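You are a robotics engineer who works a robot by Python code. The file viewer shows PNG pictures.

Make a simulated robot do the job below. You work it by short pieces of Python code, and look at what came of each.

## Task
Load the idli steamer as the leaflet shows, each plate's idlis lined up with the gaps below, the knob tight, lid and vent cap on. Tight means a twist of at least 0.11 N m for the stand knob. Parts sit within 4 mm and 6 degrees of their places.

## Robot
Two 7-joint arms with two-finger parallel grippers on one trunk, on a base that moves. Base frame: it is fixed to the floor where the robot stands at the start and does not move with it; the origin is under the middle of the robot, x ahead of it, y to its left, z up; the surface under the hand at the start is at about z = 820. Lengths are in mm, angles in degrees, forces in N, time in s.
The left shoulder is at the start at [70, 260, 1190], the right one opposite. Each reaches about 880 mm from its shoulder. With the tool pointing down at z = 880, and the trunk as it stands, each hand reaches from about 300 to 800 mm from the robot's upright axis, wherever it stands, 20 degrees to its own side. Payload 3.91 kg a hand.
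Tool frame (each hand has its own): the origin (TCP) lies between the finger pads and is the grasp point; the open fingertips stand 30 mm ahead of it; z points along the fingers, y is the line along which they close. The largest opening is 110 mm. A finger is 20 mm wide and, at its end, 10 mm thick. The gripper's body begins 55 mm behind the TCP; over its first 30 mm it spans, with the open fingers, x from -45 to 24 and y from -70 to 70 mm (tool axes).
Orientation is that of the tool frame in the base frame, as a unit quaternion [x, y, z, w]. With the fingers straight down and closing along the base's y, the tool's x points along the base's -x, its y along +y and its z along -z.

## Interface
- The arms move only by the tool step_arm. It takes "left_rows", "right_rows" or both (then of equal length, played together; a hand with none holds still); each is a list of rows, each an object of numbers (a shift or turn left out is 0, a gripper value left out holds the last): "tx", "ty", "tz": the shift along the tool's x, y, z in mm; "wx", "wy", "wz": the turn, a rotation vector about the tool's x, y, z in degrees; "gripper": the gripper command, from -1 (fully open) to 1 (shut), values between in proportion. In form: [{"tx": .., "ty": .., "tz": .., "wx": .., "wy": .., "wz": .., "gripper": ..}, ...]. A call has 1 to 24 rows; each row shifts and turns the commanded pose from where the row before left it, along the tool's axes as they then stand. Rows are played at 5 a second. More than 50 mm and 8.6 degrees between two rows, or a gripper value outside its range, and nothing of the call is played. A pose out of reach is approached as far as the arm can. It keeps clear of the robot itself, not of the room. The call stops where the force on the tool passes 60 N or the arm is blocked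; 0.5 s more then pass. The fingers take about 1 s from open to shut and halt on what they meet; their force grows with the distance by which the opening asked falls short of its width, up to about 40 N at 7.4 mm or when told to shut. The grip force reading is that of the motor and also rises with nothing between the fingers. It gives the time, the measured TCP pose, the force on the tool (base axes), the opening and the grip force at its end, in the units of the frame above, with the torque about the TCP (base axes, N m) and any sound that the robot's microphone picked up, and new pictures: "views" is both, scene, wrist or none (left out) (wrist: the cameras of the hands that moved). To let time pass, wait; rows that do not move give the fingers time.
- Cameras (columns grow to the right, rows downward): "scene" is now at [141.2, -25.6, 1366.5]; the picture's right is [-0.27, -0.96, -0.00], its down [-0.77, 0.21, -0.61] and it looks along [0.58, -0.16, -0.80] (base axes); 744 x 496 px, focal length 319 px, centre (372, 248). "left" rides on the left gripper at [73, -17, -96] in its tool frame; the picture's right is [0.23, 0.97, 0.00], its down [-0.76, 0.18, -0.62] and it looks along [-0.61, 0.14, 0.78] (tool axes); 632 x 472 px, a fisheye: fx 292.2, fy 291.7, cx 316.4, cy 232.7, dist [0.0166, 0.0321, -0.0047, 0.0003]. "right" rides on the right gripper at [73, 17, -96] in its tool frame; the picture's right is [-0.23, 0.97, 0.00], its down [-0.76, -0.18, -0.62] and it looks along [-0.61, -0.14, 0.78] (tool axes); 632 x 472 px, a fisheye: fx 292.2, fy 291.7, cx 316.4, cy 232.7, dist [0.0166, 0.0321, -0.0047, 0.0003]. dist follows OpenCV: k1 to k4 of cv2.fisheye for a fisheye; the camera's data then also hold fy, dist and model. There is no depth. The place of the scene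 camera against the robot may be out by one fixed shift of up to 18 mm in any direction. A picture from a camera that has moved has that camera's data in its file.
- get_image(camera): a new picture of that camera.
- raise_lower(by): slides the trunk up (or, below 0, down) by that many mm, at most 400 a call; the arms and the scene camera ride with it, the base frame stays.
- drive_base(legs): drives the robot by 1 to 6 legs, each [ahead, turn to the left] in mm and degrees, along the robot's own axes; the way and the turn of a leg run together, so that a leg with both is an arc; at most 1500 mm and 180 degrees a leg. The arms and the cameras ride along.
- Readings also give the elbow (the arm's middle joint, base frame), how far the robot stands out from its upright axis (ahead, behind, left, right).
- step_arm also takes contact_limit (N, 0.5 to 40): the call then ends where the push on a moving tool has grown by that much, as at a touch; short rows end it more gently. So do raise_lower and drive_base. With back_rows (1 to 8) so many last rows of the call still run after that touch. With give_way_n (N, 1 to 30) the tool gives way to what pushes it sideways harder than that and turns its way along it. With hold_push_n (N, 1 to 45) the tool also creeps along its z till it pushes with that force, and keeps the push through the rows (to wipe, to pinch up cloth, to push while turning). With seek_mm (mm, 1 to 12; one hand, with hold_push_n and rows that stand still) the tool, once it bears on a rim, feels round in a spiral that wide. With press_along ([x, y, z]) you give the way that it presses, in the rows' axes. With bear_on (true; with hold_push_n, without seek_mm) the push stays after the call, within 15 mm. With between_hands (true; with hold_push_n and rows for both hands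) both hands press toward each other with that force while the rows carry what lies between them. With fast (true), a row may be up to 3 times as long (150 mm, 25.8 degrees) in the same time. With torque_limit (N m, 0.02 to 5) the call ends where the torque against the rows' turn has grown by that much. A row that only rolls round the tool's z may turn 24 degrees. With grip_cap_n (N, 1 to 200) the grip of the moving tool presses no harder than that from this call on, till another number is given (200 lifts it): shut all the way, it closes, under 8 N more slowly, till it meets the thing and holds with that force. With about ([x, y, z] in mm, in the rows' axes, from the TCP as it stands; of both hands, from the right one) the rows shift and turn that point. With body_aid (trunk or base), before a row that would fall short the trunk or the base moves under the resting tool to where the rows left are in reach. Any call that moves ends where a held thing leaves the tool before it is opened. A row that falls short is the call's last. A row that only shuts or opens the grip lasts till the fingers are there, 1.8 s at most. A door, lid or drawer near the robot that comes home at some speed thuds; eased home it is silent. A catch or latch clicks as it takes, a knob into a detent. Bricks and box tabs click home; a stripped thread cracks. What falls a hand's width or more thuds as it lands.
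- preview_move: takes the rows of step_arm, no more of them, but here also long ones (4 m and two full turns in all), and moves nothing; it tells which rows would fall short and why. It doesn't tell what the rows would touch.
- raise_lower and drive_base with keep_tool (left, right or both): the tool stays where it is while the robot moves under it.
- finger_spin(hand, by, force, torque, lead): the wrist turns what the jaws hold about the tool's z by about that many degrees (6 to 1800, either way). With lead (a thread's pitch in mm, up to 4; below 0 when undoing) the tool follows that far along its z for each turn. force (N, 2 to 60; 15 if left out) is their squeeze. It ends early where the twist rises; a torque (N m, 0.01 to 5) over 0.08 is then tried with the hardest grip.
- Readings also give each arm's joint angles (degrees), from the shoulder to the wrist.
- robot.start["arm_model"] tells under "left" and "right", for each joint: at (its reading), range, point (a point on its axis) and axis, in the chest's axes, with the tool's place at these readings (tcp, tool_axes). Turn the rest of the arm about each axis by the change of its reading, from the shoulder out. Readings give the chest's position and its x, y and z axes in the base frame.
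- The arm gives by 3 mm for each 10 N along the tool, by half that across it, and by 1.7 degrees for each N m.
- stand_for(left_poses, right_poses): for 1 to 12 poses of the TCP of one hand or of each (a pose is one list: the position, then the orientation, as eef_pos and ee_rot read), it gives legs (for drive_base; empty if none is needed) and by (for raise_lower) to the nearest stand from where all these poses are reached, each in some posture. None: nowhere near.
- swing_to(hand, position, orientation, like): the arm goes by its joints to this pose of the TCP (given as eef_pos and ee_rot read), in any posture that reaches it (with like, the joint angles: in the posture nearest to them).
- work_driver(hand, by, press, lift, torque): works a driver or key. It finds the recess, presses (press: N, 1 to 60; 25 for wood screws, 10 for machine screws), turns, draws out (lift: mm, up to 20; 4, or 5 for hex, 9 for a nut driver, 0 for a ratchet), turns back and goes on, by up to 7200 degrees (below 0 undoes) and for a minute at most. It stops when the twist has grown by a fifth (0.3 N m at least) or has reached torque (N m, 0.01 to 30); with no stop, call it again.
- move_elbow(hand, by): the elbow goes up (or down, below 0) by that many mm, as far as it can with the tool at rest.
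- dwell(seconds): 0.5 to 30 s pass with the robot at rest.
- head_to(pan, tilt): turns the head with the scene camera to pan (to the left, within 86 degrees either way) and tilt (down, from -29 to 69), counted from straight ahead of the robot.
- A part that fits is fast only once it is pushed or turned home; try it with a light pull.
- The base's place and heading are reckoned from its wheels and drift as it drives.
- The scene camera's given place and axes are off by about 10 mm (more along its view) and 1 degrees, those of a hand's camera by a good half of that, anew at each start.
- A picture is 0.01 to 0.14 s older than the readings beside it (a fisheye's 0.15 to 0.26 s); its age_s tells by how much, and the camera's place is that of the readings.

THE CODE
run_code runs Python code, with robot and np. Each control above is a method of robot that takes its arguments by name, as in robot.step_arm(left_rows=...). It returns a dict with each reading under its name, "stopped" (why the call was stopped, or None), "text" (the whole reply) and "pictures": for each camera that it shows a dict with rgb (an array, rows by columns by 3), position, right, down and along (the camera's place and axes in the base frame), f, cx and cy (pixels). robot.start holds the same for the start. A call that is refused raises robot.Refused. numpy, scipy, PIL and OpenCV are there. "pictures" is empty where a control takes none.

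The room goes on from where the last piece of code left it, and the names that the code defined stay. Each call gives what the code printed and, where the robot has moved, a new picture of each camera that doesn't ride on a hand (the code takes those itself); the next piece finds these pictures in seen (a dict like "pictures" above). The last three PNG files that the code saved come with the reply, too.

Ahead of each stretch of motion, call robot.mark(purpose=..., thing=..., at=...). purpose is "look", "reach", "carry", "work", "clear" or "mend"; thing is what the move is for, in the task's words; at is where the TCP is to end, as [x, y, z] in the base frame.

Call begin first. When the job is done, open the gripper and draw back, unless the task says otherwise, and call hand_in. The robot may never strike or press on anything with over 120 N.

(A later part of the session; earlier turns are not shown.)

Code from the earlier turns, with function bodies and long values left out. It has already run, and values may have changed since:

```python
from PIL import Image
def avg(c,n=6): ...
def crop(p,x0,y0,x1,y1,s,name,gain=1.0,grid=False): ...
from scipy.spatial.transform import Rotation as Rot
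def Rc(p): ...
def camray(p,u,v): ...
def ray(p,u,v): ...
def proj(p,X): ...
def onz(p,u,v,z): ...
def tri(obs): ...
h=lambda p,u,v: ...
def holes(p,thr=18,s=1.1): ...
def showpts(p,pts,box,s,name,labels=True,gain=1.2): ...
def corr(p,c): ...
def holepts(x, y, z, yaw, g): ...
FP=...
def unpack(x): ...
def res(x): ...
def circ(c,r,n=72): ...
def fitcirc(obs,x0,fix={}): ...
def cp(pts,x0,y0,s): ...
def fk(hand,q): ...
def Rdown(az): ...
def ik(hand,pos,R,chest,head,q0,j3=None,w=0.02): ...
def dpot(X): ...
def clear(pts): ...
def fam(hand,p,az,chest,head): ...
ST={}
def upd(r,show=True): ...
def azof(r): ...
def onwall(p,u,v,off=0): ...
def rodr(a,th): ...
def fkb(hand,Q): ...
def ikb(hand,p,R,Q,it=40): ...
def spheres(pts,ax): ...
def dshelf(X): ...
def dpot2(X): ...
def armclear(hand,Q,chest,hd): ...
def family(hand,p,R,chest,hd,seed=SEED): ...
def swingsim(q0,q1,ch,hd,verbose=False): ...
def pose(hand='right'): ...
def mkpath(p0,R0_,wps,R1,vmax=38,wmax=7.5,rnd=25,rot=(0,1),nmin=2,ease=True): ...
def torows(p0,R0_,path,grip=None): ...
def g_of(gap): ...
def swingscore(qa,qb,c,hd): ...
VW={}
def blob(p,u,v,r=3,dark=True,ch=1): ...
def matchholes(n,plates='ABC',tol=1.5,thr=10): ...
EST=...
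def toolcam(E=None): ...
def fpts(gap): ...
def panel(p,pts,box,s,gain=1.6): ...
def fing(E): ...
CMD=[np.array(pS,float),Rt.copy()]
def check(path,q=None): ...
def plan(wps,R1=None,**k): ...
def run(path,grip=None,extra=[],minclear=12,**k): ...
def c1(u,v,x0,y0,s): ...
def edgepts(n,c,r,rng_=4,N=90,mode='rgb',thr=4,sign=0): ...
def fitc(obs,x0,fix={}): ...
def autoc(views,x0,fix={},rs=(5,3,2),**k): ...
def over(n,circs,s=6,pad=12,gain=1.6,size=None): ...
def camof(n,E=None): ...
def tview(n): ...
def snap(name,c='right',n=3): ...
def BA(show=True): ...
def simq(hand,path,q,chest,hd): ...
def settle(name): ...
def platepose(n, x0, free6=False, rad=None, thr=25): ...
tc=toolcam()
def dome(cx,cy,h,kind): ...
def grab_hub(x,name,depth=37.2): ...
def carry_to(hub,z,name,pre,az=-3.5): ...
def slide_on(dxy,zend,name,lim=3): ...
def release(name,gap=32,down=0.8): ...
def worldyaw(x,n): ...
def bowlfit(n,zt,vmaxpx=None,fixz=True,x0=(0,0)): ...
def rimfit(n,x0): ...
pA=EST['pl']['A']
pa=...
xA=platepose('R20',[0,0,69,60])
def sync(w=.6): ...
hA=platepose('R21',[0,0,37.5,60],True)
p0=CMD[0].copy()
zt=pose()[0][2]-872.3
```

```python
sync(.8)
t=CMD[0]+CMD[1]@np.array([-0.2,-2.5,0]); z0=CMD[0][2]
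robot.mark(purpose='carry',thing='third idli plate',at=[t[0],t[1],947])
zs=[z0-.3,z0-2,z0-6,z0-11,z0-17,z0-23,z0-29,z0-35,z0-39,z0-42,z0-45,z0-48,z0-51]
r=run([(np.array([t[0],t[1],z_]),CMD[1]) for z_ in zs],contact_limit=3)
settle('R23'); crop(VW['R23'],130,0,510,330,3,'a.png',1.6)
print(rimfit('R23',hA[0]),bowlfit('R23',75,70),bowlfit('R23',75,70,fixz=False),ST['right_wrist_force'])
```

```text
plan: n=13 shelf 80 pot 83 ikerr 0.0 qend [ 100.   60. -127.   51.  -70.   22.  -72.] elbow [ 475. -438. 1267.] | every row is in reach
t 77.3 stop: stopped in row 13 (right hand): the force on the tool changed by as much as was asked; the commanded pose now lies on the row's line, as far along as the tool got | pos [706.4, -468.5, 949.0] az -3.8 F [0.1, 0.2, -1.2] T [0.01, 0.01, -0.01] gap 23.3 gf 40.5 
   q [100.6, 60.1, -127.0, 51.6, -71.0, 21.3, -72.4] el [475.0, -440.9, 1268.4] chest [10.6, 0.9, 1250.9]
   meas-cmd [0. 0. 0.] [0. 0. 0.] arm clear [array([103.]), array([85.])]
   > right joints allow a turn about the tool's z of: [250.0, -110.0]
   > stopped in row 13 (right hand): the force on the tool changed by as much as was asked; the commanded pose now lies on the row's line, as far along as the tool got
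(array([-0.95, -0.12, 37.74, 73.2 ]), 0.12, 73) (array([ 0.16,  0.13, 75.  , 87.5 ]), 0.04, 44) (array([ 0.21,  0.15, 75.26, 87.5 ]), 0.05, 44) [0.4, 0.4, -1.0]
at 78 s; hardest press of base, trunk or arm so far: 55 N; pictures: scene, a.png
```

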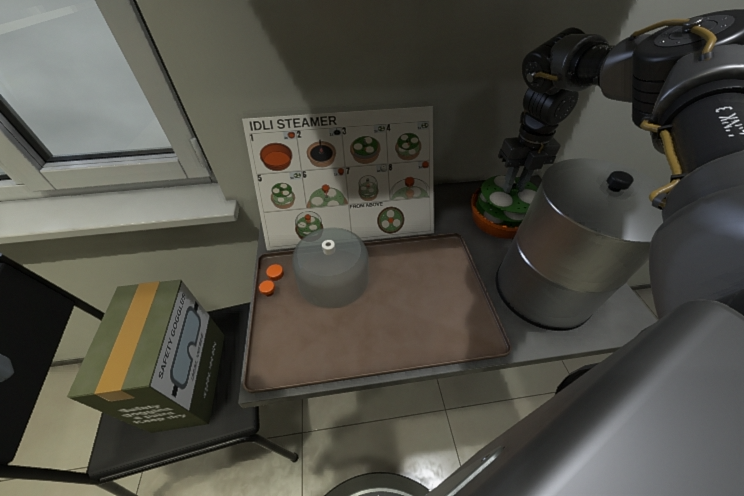

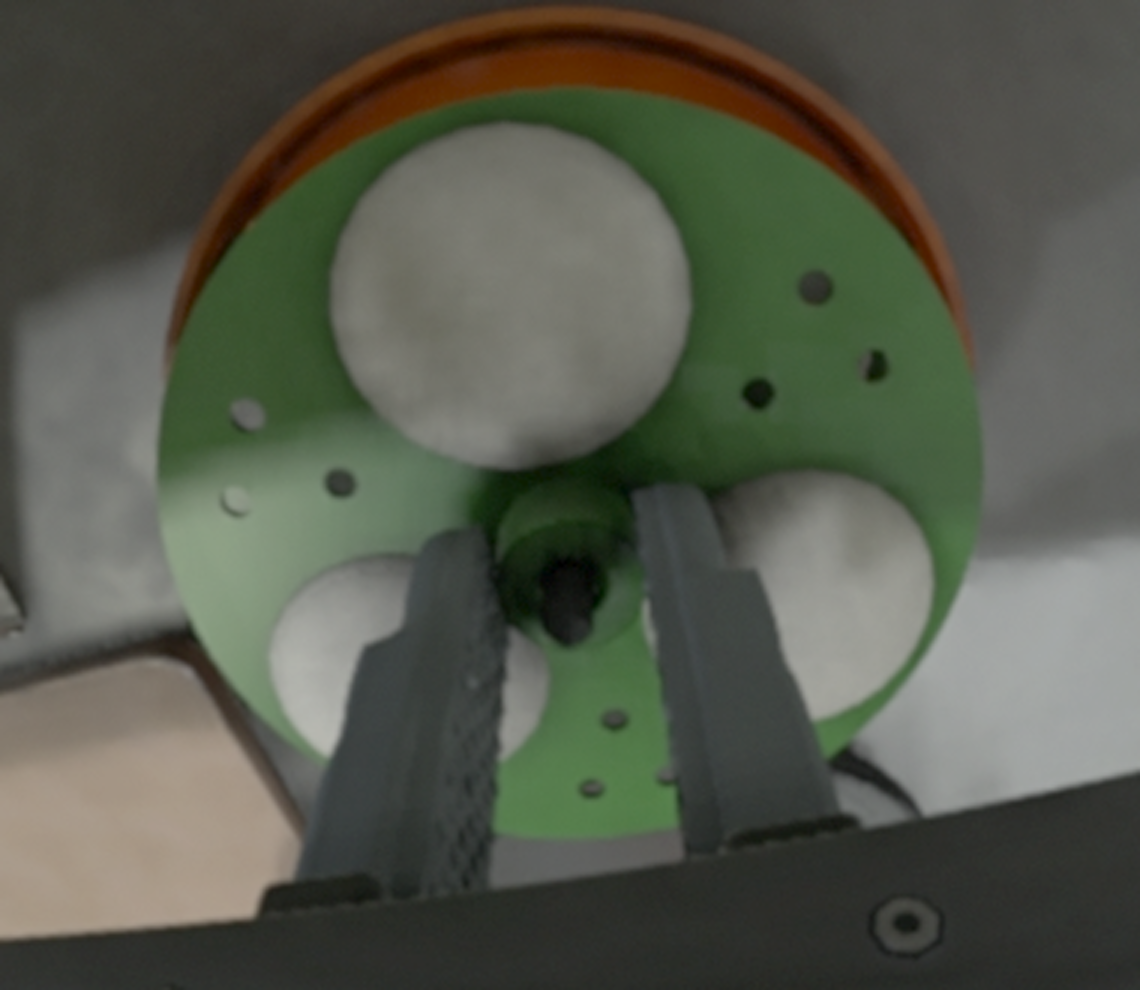

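```python
CMD[0][2]=948.0
t=CMD[0]+CMD[1]@np.array([0.5,0.1,0.7])
robot.mark(purpose='clear',thing='third idli plate',at=list(t))
r=run([(t,CMD[1])],extra=[{'gripper':g_of(32)},{}])
snap('R24'); crop(VW['R24'],260,140,380,250,9,'a.png',2.2)
b=bowlfit('R24',75,80,fixz=False); print(rimfit('R24',hA[0]),b,'bowl',pose()[0]+pose()[1]@b[0][:3])
print('pot top',autoc(['R3','R0','R1','S4','S0'],[477,-456,1088,102],rs=(5,3,2))[:3])
print('pot base',autoc(['R10','R6','S4','L1','R3'],[477,-456,823,102],rs=(5,3,2))[:3])
print('knob',autoc(['L0','L1','L2','L3','S4','S0','S1'],[592,142,842,16.3],rs=(2,1.5),mode='rgb')[:3],'cap',autoc(['L0','L1','L2','L3','S4','S0','S1'],[637,125,838.6,18],rs=(2,1.5),mode='rgb')[:3])
Image.fromarray(np.hstack([over(n,[[592,142,842,16.3],[637,125,838.6,18]],size=480,pad=14,gain=1.3) for n in('L0','L3','S0')])).save('b.png')
snap('S5','scene'); crop(VW['S5'],450,40,620,250,5,'c.png',1.8)
```

```text
plan: n=1 shelf 103 pot 86 ikerr 0.0 qend [ 100.   60. -127.   51.  -71.   22.  -73.] elbow [ 475. -438. 1269.] | every row is in reach
t 78.9 stop: None | pos [707.5, -468.6, 946.1] az -3.8 F [-0.2, -0.3, 0.0] T [0.01, 0.01, 0.0] gap 32.3 gf 0.0 
   q [100.4, 60.0, -127.0, 51.4, -70.8, 21.4, -72.4] el [477.0, -439.4, 1269.8] chest [10.2, 1.3, 1251.0]
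   meas-cmd [ 0.61  0.03 -1.2 ] [-0.11  0.    0.  ] arm clear [array([103.]), array([85.])]
   > right joints allow a turn about the tool's z of: [250.0, -110.0]
(array([-0.96, -1.24, 36.99, 73.2 ]), 0.14, 75) (array([-0.03,  0.22, 74.18, 87.5 ]), 0.04, 48) bowl [ 707.16 -468.66  871.92]
pot top (array([ 479.66, -456.49, 1087.61,  102.43]), 0.2, 312)
pot base (array([ 479.6 , -457.1 ,  818.55,  102.25]), 0.17, 139)
knob (array([590.48, 140.62, 847.49,  15.5 ]), 0.27, 611) cap (array([638.12, 125.73, 837.97,  17.74]), 0.27, 605)
at 79 s; hardest press of base, trunk or arm so far: 55 N; pictures: scene, a.png, b.png, c.png
```

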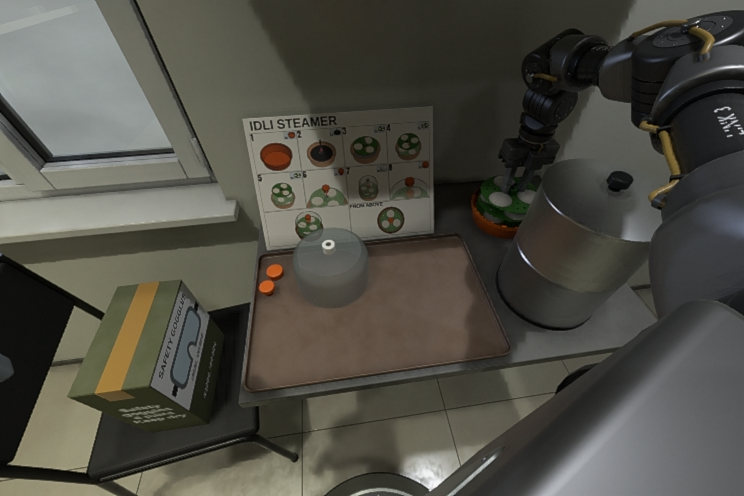

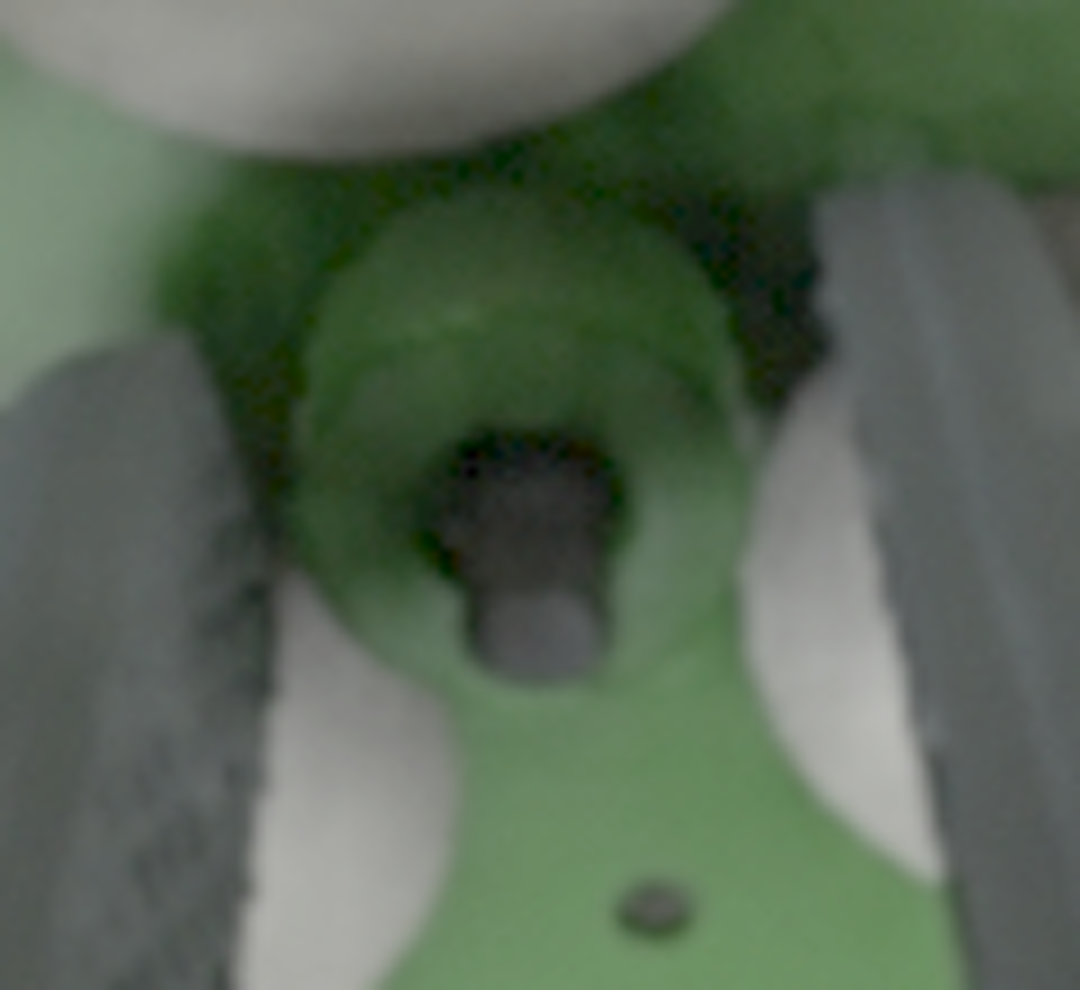

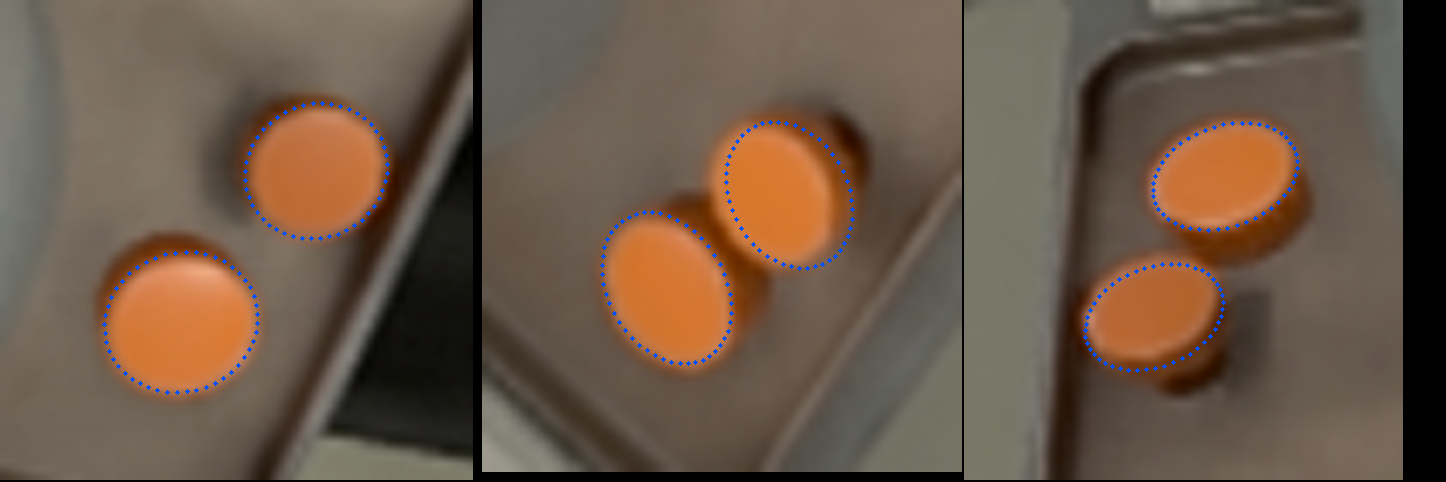

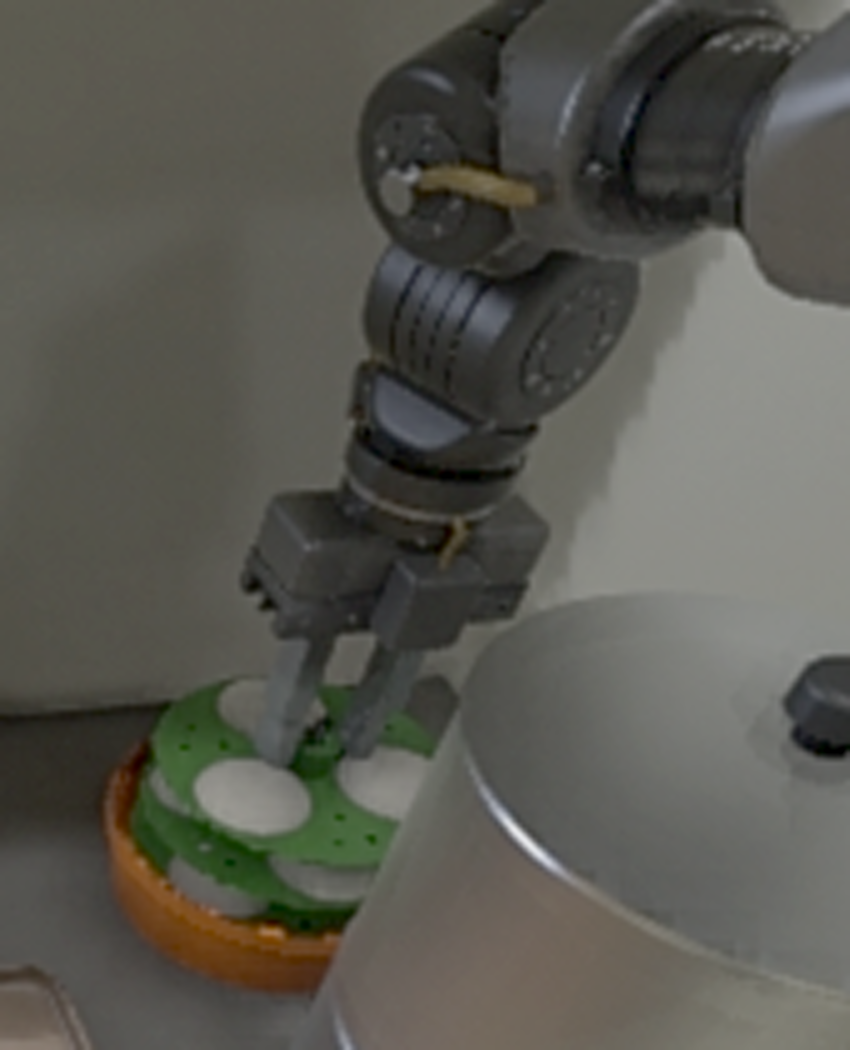

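```python
tip=onz(tc,*c1(538,637,260,140,9),946.8-936); print('rod tip tool',tip,'rel. bowl',tip[:2]-b[0][:2])
TIPOFF=(pose()[1]@np.r_[tip[:2]-b[0][:2],0])[:2]; print('tip minus bowl (world)',TIPOFF)
sync(.5); p0=CMD[0].copy()
pa=plan([(p0[0],p0[1],992),(655,-335,988),(615,-100,985),(598,50,983),(590.3,130,950),(590.3,140.6,905)],108,vmax=46,wmax=8,rnd=18,rot=(.12,.9)); print(check(pa)[0])
for p_,R_ in pa: print(p_.round(0),end=' ')
robot.mark(purpose='reach',thing='stand knob',at=[590.3,140.6,905])
r=run(pa,grip=[g_of(32)]*2+[g_of(44)]*(len(pa)-2))
settle('R25'); crop(VW['R25'],0,0,632,472,2,'a.png',1.2); crop(VW['R25'],240,100,420,250,7,'b.png',1.2)
```

```text
rod tip tool [-1.27 -0.44 10.8 ] rel. bowl [-1.24 -0.66]
tip minus bowl (world) [-1.19  0.74]
n=19 shelf 17 pot 74 ikerr 0.0 qend [  97.   -0. -127.   71.  -57.   19. -104.] elbow [ 511.  -60. 1279.]
[ 707. -469.  971.] [ 696. -439.  991.] [ 681. -402.  990.] [ 667. -366.  989.] [ 655. -330.  988.] [ 648. -292.  987.] [ 641. -254.  987.] [ 635. -216.  986.] [ 628. -178.  986.] [ 622. -140.  986.] [ 616. -102.  985.] [611. -64. 985.] [607. -25. 984.] [602.  13. 983.] [598.  51. 981.] [594.  87. 968.] [591. 124. 950.] [590. 137. 920.] [590. 141. 905.] plan: n=19 shelf 17 pot 74 ikerr 0.0 qend [  97.   -0. -127.   71.  -57.   19. -104.] elbow [ 511.  -60. 1279.] | every row is in reach
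t 83.2 stop: None | pos [586.3, 140.8, 903.8] az 108.1 F [-0.4, 0.4, 0.6] T [-0.02, 0.01, -0.01] gap 44.3 gf 0.2 
   q [93.7, 1.1, -119.5, 69.1, -63.5, 13.3, -107.4] el [515.8, -68.7, 1264.4] chest [10.3, 2.5, 1253.1]
   meas-cmd [-4.   0.2 -1.2] [-0.2  -0.28  0.07] arm clear [array([107.]), array([232.])]
   > right joints allow a turn about the tool's z of: [290.0, -80.0]
at 84 s; hardest press of base, trunk or arm so far: 55 N; pictures: scene, a.png, b.png
```

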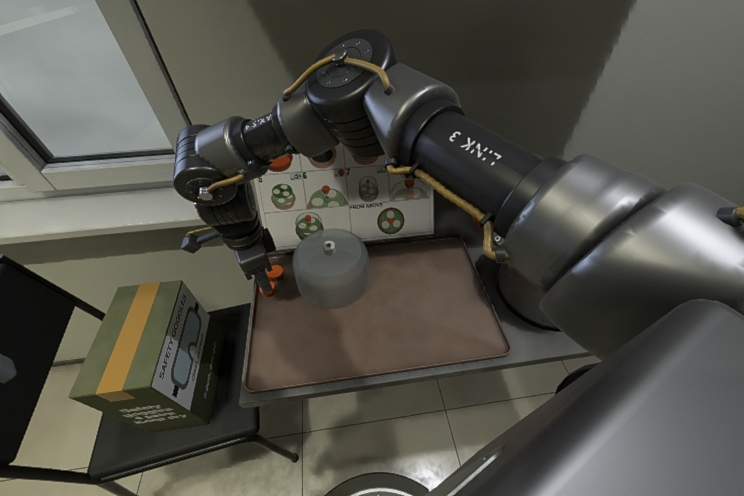

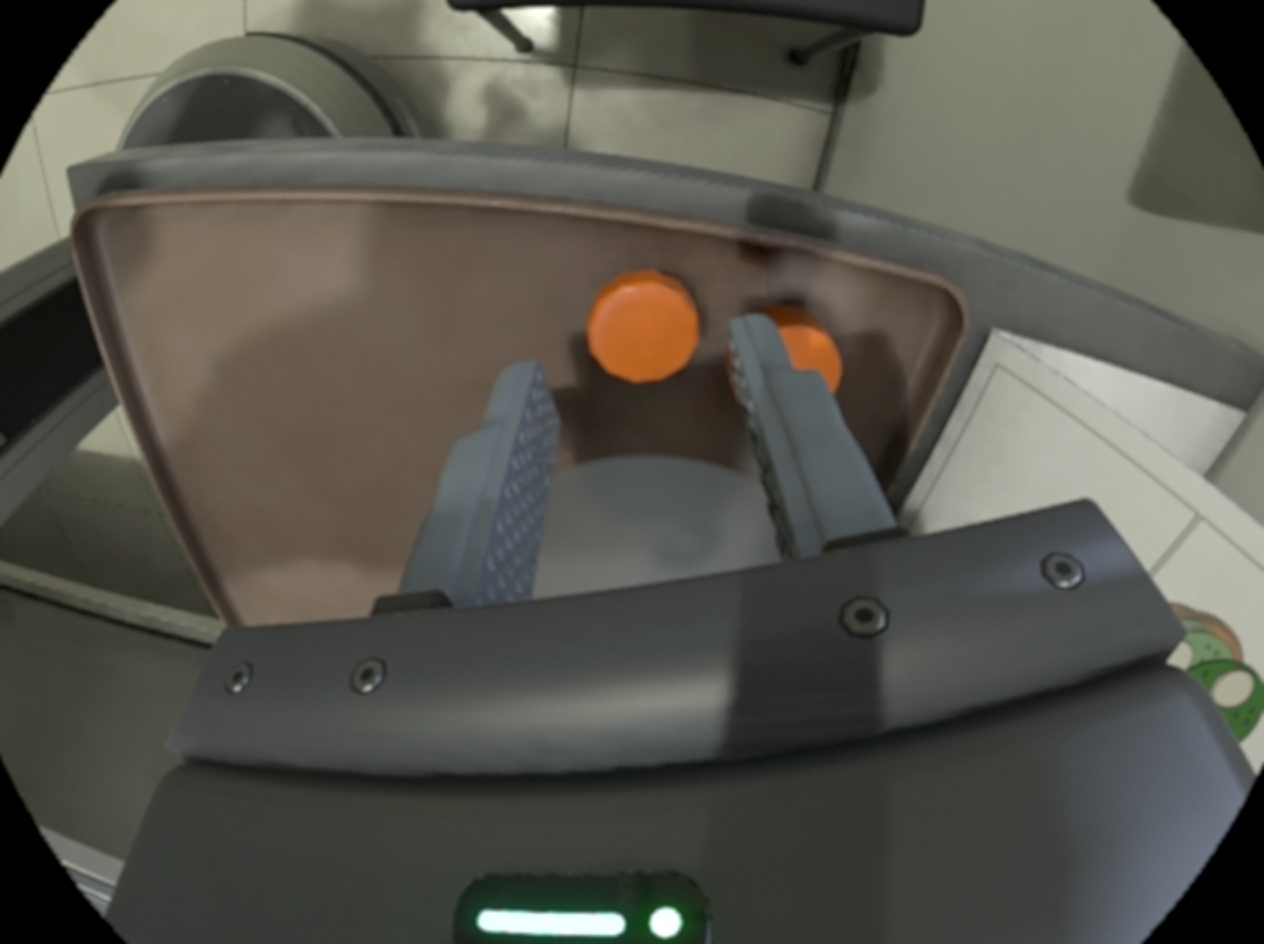

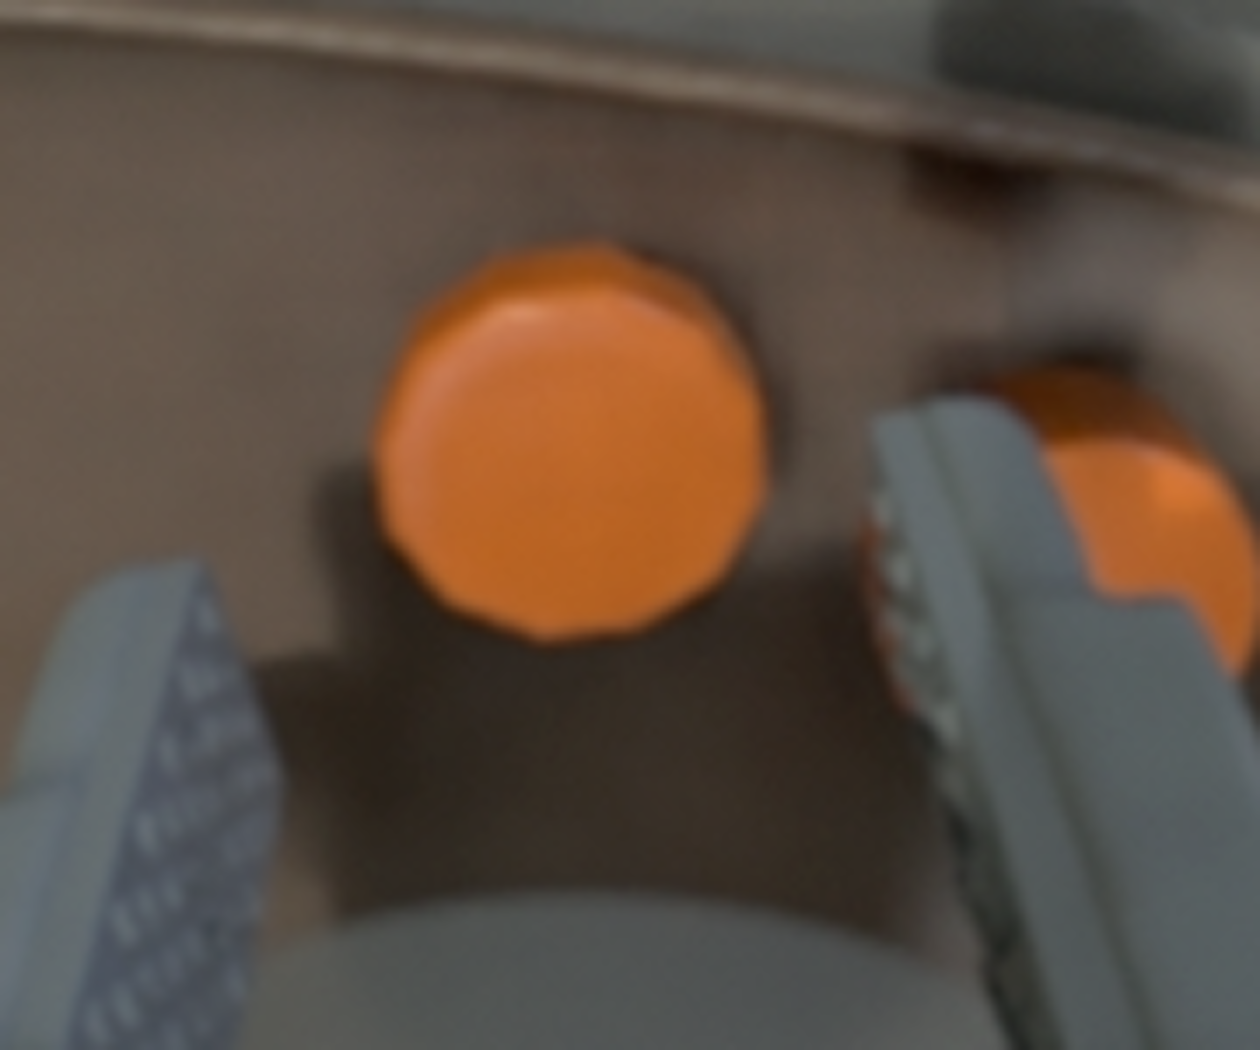

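```python
vx=cp([(545,643),(645,628),(725,570),(767,485),(760,395),(700,320),(605,283),(505,292),(425,345),(378,435),(385,530),(450,608)],240,100,7)
for zt in (52,55,58):
    X=np.array([onz(tc,*q,zt) for q in vx]); c_=X.mean(0); a=np.degrees(np.arctan2(X[:,1]-c_[1],X[:,0]-c_[0]))
    print(zt,c_,np.linalg.norm(X-c_,axis=1).mean(),np.degrees(np.angle(np.exp(1j*np.radians(a*12)).mean()))/12, pose()[0]+pose()[1]@c_)
kc=proj(tc,c_)[0]
VW['R25']['ep']=1
print(tri([(camof('R25'),*kc),(camof('L0'),*FP['knob'][1][1]),(camof('S0'),*FP['knob'][0][1]),(camof('R5'),179/2,443/2)]))
print(tri([(camof('R25'),*kc),(camof('L0'),*FP['knob'][1][1])]))
print(onz(tc,*c1(600,240,240,100,7),65),onz(tc,*c1(605,283,240,100,7),55))
```

```text
52 [ 0.25  1.4  52.  ] 15.711804488268925 -8.616741747024347 [588.17 141.27 852.01]
55 [-1.13  1.13 55.  ] 16.03345860164943 -8.61674174702434 [588.35 139.86 849.01]
58 [-2.52  0.86 58.  ] 16.35511271502993 -8.616741747024347 [588.54 138.46 846.01]
(array([589.4, 140.4, 846.8]), [0.3, 1.2, 1.2, 0.5])
(array([589.7, 140.3, 847.5]), [0.6, 0.6])
[13.63  6.7  65.  ] [13.5   6.82 55.  ]
at 84 s; hardest press of base, trunk or arm so far: 55 N; pictures: none, as the robot has not moved
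```

```python
sync(.8)
tgt=CMD[0]+CMD[1]@np.array([-1.7,1.0,36.6]); mid=CMD[0]+CMD[1]@np.array([-1.7,1.0,20])
R1_=CMD[1]@Rot.from_euler('z',6.4,degrees=True).as_matrix()
robot.mark(purpose='reach',thing='stand knob',at=list(tgt))
r=run(plan([mid,tgt],R1_,vmax=8,rnd=4,ease=False,rot=(0,.55)),grip=g_of(40),contact_limit=3)
if not r['stopped']:
    r=upd(robot.step_arm(right_rows=[{'gripper':1}]))
snap('R26'); crop(VW['R26'],240,110,420,260,7,'b.png',1.3)
```

```text
plan: n=5 shelf 110 pot 227 ikerr 0.0 qend [  90.    1. -120.   65.  -62.   12. -104.] elbow [ 513.  -64. 1232.] | every row is in reach
t 85.5 stop: None | pos [589.6, 139.7, 867.3] az 101.8 F [-0.6, 0.6, 0.6] T [0.01, -0.02, 0.02] gap 40.2 gf 0.2 
   q [89.3, 0.2, -120.2, 64.4, -62.3, 11.8, -103.9] el [513.5, -56.5, 1232.1] chest [10.6, 2.5, 1253.1]
   meas-cmd [ 0.78  0.33 -0.3 ] [-0.31 -0.19  0.18] arm clear [array([136.]), array([227.])]
   > right joints allow a turn about the tool's z of: [290.0, -80.0]
t 86.3 stop: None | pos [590.1, 139.5, 867.3] az 101.8 F [-1.1, -0.1, 0.3] T [-0.01, 0.0, 0.01] gap 29.7 gf 39.7 
   q [89.3, 0.2, -120.3, 64.3, -62.3, 11.9, -104.0] el [513.5, -56.5, 1232.1] chest [10.5, 2.5, 1253.1]
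at 86 s; hardest press of base, trunk or arm so far: 55 N; pictures: scene, b.png
```

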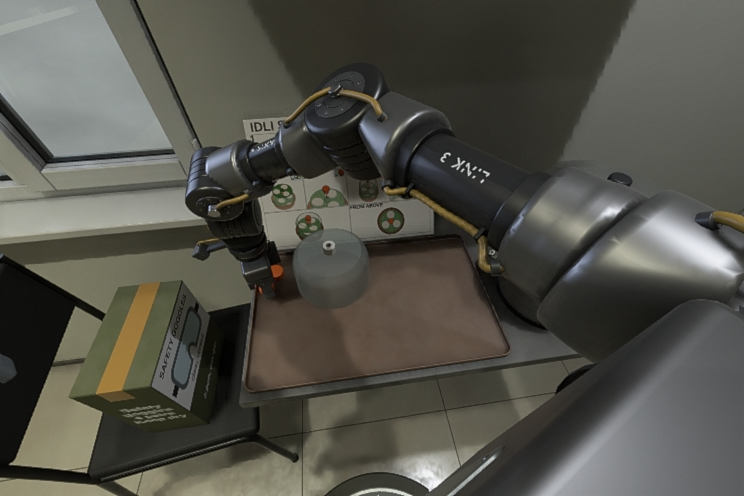

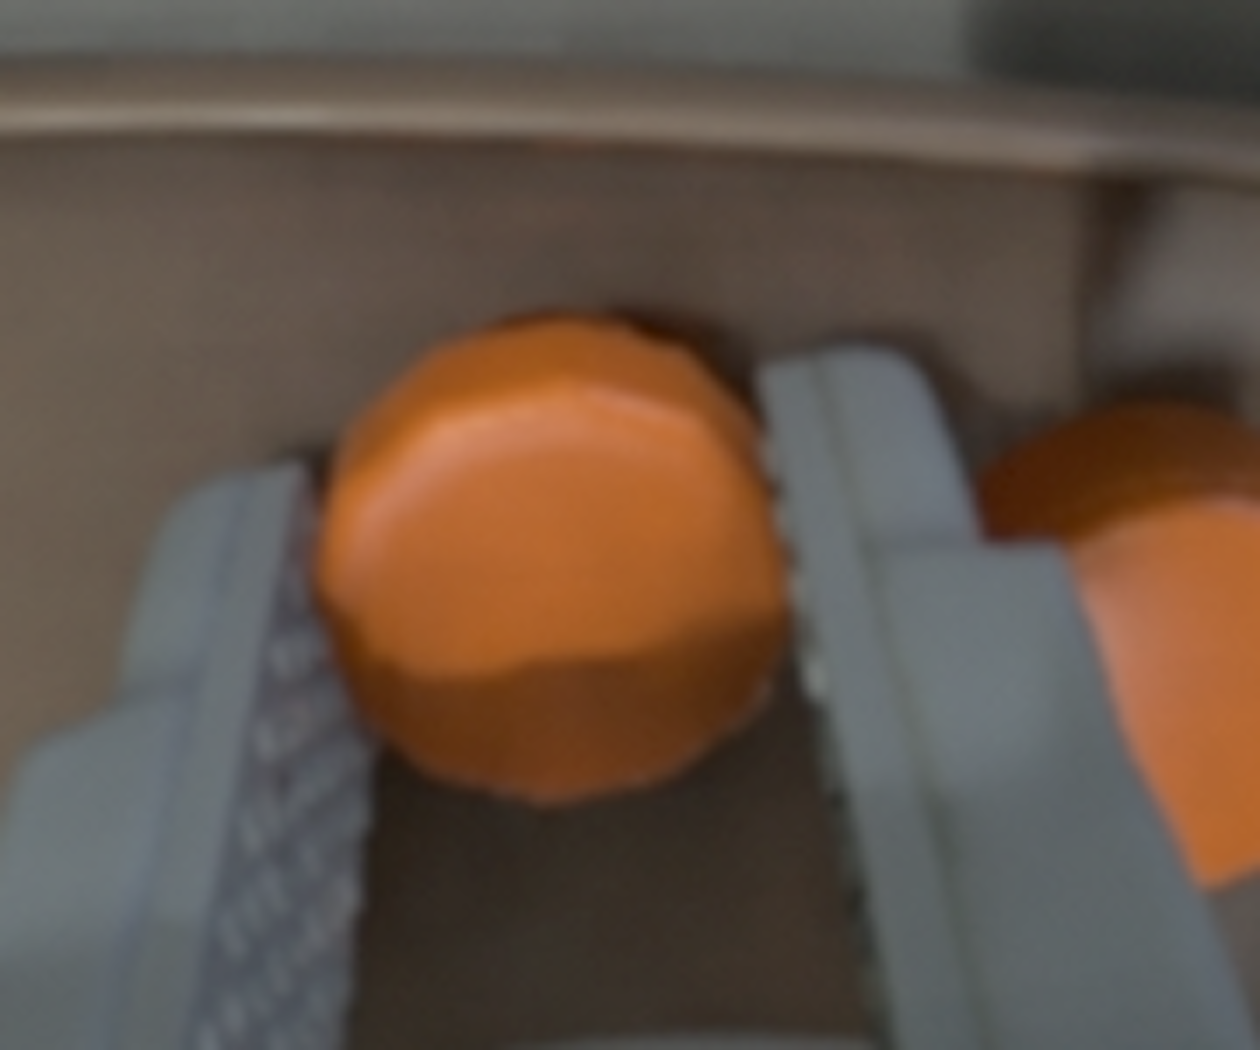

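```python
vx=cp([(548,805),(668,775),(762,695),(790,590),(770,480),(695,405),(572,380),(450,405),(360,480),(317,580),(345,690),(430,768)],240,110,7)
for zt in (18,19.5,21):
    X=np.array([onz(tc,*q,zt) for q in vx]); c_=X.mean(0); print(zt,c_,np.linalg.norm(X-c_,axis=1).mean())
KN=np.array([onz(tc,*q,19.5) for q in vx]).mean(0)
TIP=np.array([706.6,-468.8])+TIPOFF
sync(.5); p0=CMD[0].copy(); R1_=Rdown(80); t=np.r_[TIP,0]-R1_@np.r_[KN[:2],0]; t[2]=993
for wps in ([(p0[0],p0[1],915),(570,95,975),(560,0,980),(590,-160,985),(657,-335,992),t],[(p0[0],p0[1],915),(615,100,975),(645,0,980),(645,-160,982),(660,-335,992),t]):
    pa=plan(wps,80,vmax=46,rnd=18,rot=(.3,.9)); print(check(pa)[0])
```

```text
18 [ 2.39  0.46 18.  ] 15.57156596729216
19.5 [ 1.52  0.27 19.5 ] 15.77911179274947
21 [ 0.65  0.08 21.  ] 15.986657618206783
n=17 shelf 37 pot 74 ikerr 0.0 qend [ 110.   60. -134.   54.  -74.   24. -156.] elbow [ 468. -442. 1302.]
n=17 shelf 36 pot 76 ikerr 0.0 qend [ 110.   60. -134.   54.  -74.   24. -156.] elbow [ 468. -442. 1302.]
at 86 s; hardest press of base, trunk or arm so far: 55 N; pictures: none, as the robot has not moved
```

```python
KN=np.array([0.9,0.1,20.5]); t=np.r_[TIP,0]-R1_@np.r_[KN[:2],0]; t[2]=994
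robot.mark(purpose='carry',thing='stand knob',at=list(t))
pa=plan([(p0[0],p0[1],915),(570,95,978),(562,0,983),(590,-160,986),(657,-335,995),(t[0]-6,t[1]+20,997),t],80,vmax=46,rnd=18,rot=(.3,.9))
r=run(pa)
settle('R27'); crop(VW['R27'],0,0,632,472,2,'a.png',1.4); crop(VW['R27'],240,110,420,260,7,'b.png',1.8)
zt=pose()[0][2]-872.3
print(zt,bowlfit('R27',zt),bowlfit('R27',zt,None,False),rimfit('R27',[0,0,zt-37.3]))
```

```text
plan: n=17 shelf 36 pot 76 ikerr 0.1 qend [ 110.   60. -134.   54.  -74.   24. -155.] elbow [ 468. -442. 1302.] | every row is in reach
t 90.2 stop: None | pos [707.1, -467.6, 994.0] az 80.2 F [0.0, 1.9, 0.2] T [0.0, 0.01, -0.01] gap 29.6 gf 40.1 
   q [109.8, 60.2, -131.3, 54.1, -75.7, 21.6, -156.5] el [468.1, -442.7, 1298.5] chest [10.8, 1.8, 1246.2]
   meas-cmd [1.95 1.33 0.  ] [-0.1  -0.24  0.18] arm clear [array([74.]), array([92.])]
   > right joints allow a turn about the tool's z of: [330.0, -20.0]
121.5 (array([ -1.46,  -1.04, 121.5 ,  87.5 ]), 0.12, 94) (array([ -1.44,  -1.04, 121.62,  87.5 ]), 0.12, 94) (array([-0.45, -1.55, 84.23, 73.2 ]), 0.13, 68)
at 91 s; hardest press of base, trunk or arm so far: 55 N; pictures: scene, a.png, b.png
```

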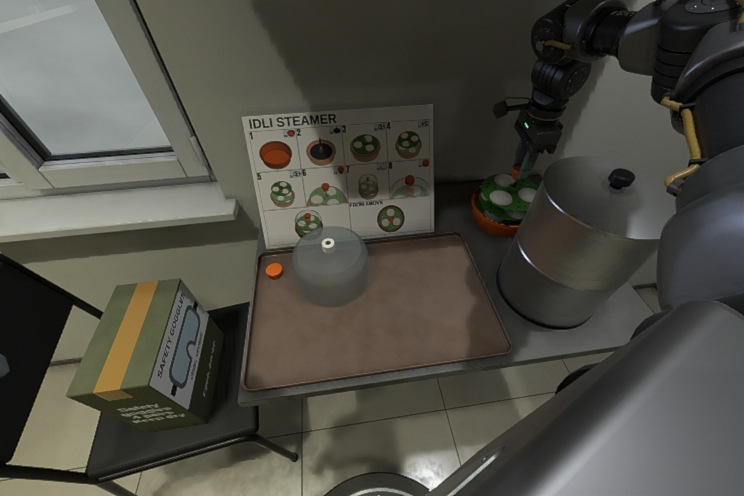

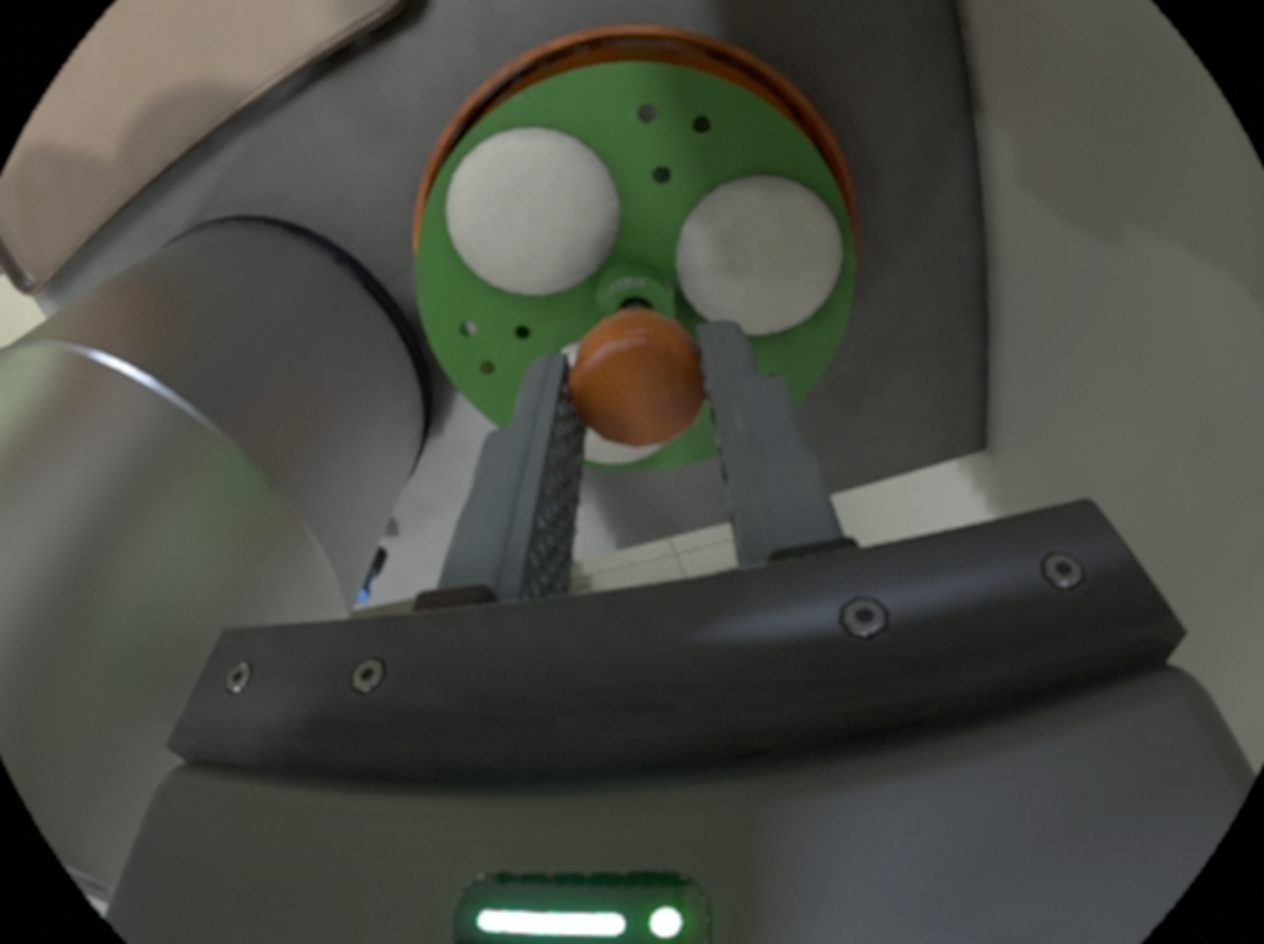

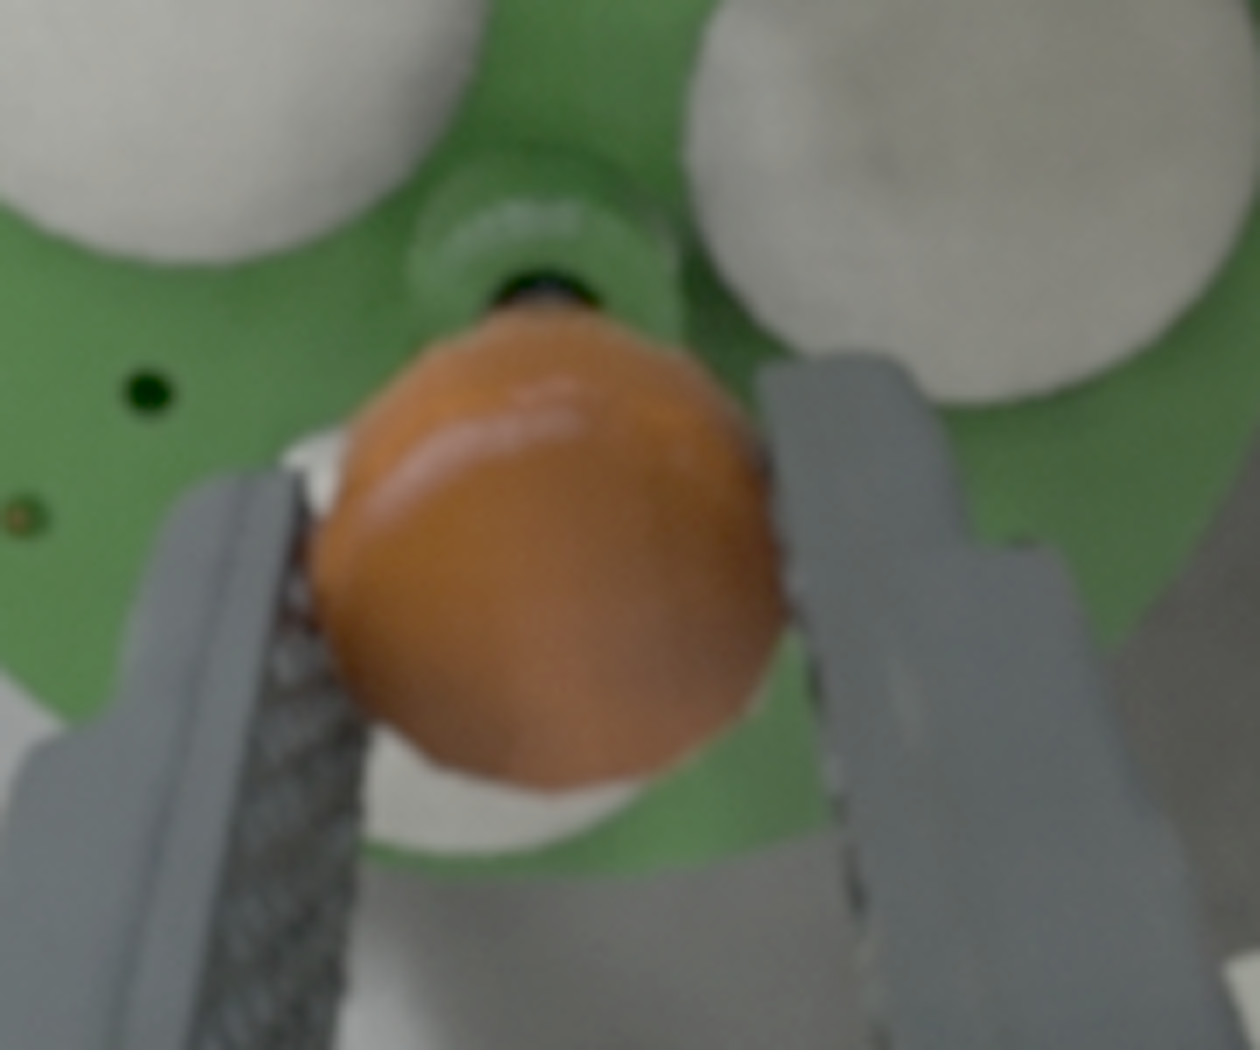

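```python
S6=snap('S6','scene'); crop(S6,480,80,580,190,9,'c.png',1.9)
EST['view']['S6']=EST['view']['S4']; cs=camof('S6'); p_,R_=pose()
print('TCP px',proj(cs,p_),'cam px',proj(cs,p_+R_@tc['position']))
for rr_ in (75,90,105): print(rr_,[ (proj(cs,p_+R_@np.array([rr_*.975,rr_*.22,zz]))[0]-[480,80])*9 for zz in(-90,-125)])
sync(.7); p0=CMD[0].copy()
t=CMD[0]+CMD[1]@np.array([-2.3,-2.1,0]); z0=CMD[0][2]
robot.mark(purpose='carry',thing='stand knob',at=[t[0],t[1],977])
zs=[z0-2,z0-6,z0-9]+list(np.arange(z0-11,966,-2))
r=run([(np.array([t[0],t[1],z_]),CMD[1]) for z_ in zs],contact_limit=4)
settle('R28'); crop(VW['R28'],240,110,420,260,7,'b.png',1.8)
zt=pose()[0][2]-872.3
print(zt,bowlfit('R28',zt,None,False),rimfit('R28',[0,0,zt-37.3]),ST['right_wrist_force'])
```

```text
TCP px [[523.25 161.1 ]] cam px [[504.68 118.58]]
75 [array([190.64, 362.61]), array([238.16, 212.51])]
90 [array([124.15, 356.83]), array([168.79, 206.93])]
105 [array([ 58.04, 351.07]), array([ 99.83, 201.38])]
plan: n=12 shelf 77 pot 86 ikerr 0.0 qend [ 105.   60. -131.   54.  -72.   22. -155.] elbow [ 469. -443. 1284.] | every row is in reach
t 93.0 stop: stopped in row 9 (right hand): the force on the tool changed by as much as was asked; the commanded pose now lies on the row's line, as far along as the tool got | pos [705.4, -470.8, 979.9] az 80.2 F [0.3, 1.1, 0.4] T [-0.01, 0.0, -0.01] gap 29.6 gf 40.0 
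   q [107.9, 60.9, -130.8, 54.5, -73.9, 21.2, -156.0] el [468.7, -444.2, 1287.6] chest [10.9, 2.1, 1246.1]
   meas-cmd [0. 0. 0.] [0. 0. 0.] arm clear [array([83.]), array([86.])]
   > right joints allow a turn about the tool's z of: [330.0, -20.0]
   > stopped in row 9 (right hand): the force on the tool changed by as much as was asked; the commanded pose now lies on the row's line, as far along as the tool got
107.60000000000002 (array([  1.75,   0.56, 105.69,  87.5 ]), 0.1, 82) (array([ 3.07, -0.3 , 69.01, 73.2 ]), 0.17, 64) [1.4, -0.1, 0.4]
at 93 s; hardest press of base, trunk or arm so far: 55 N; pictures: scene, c.png, b.png
```

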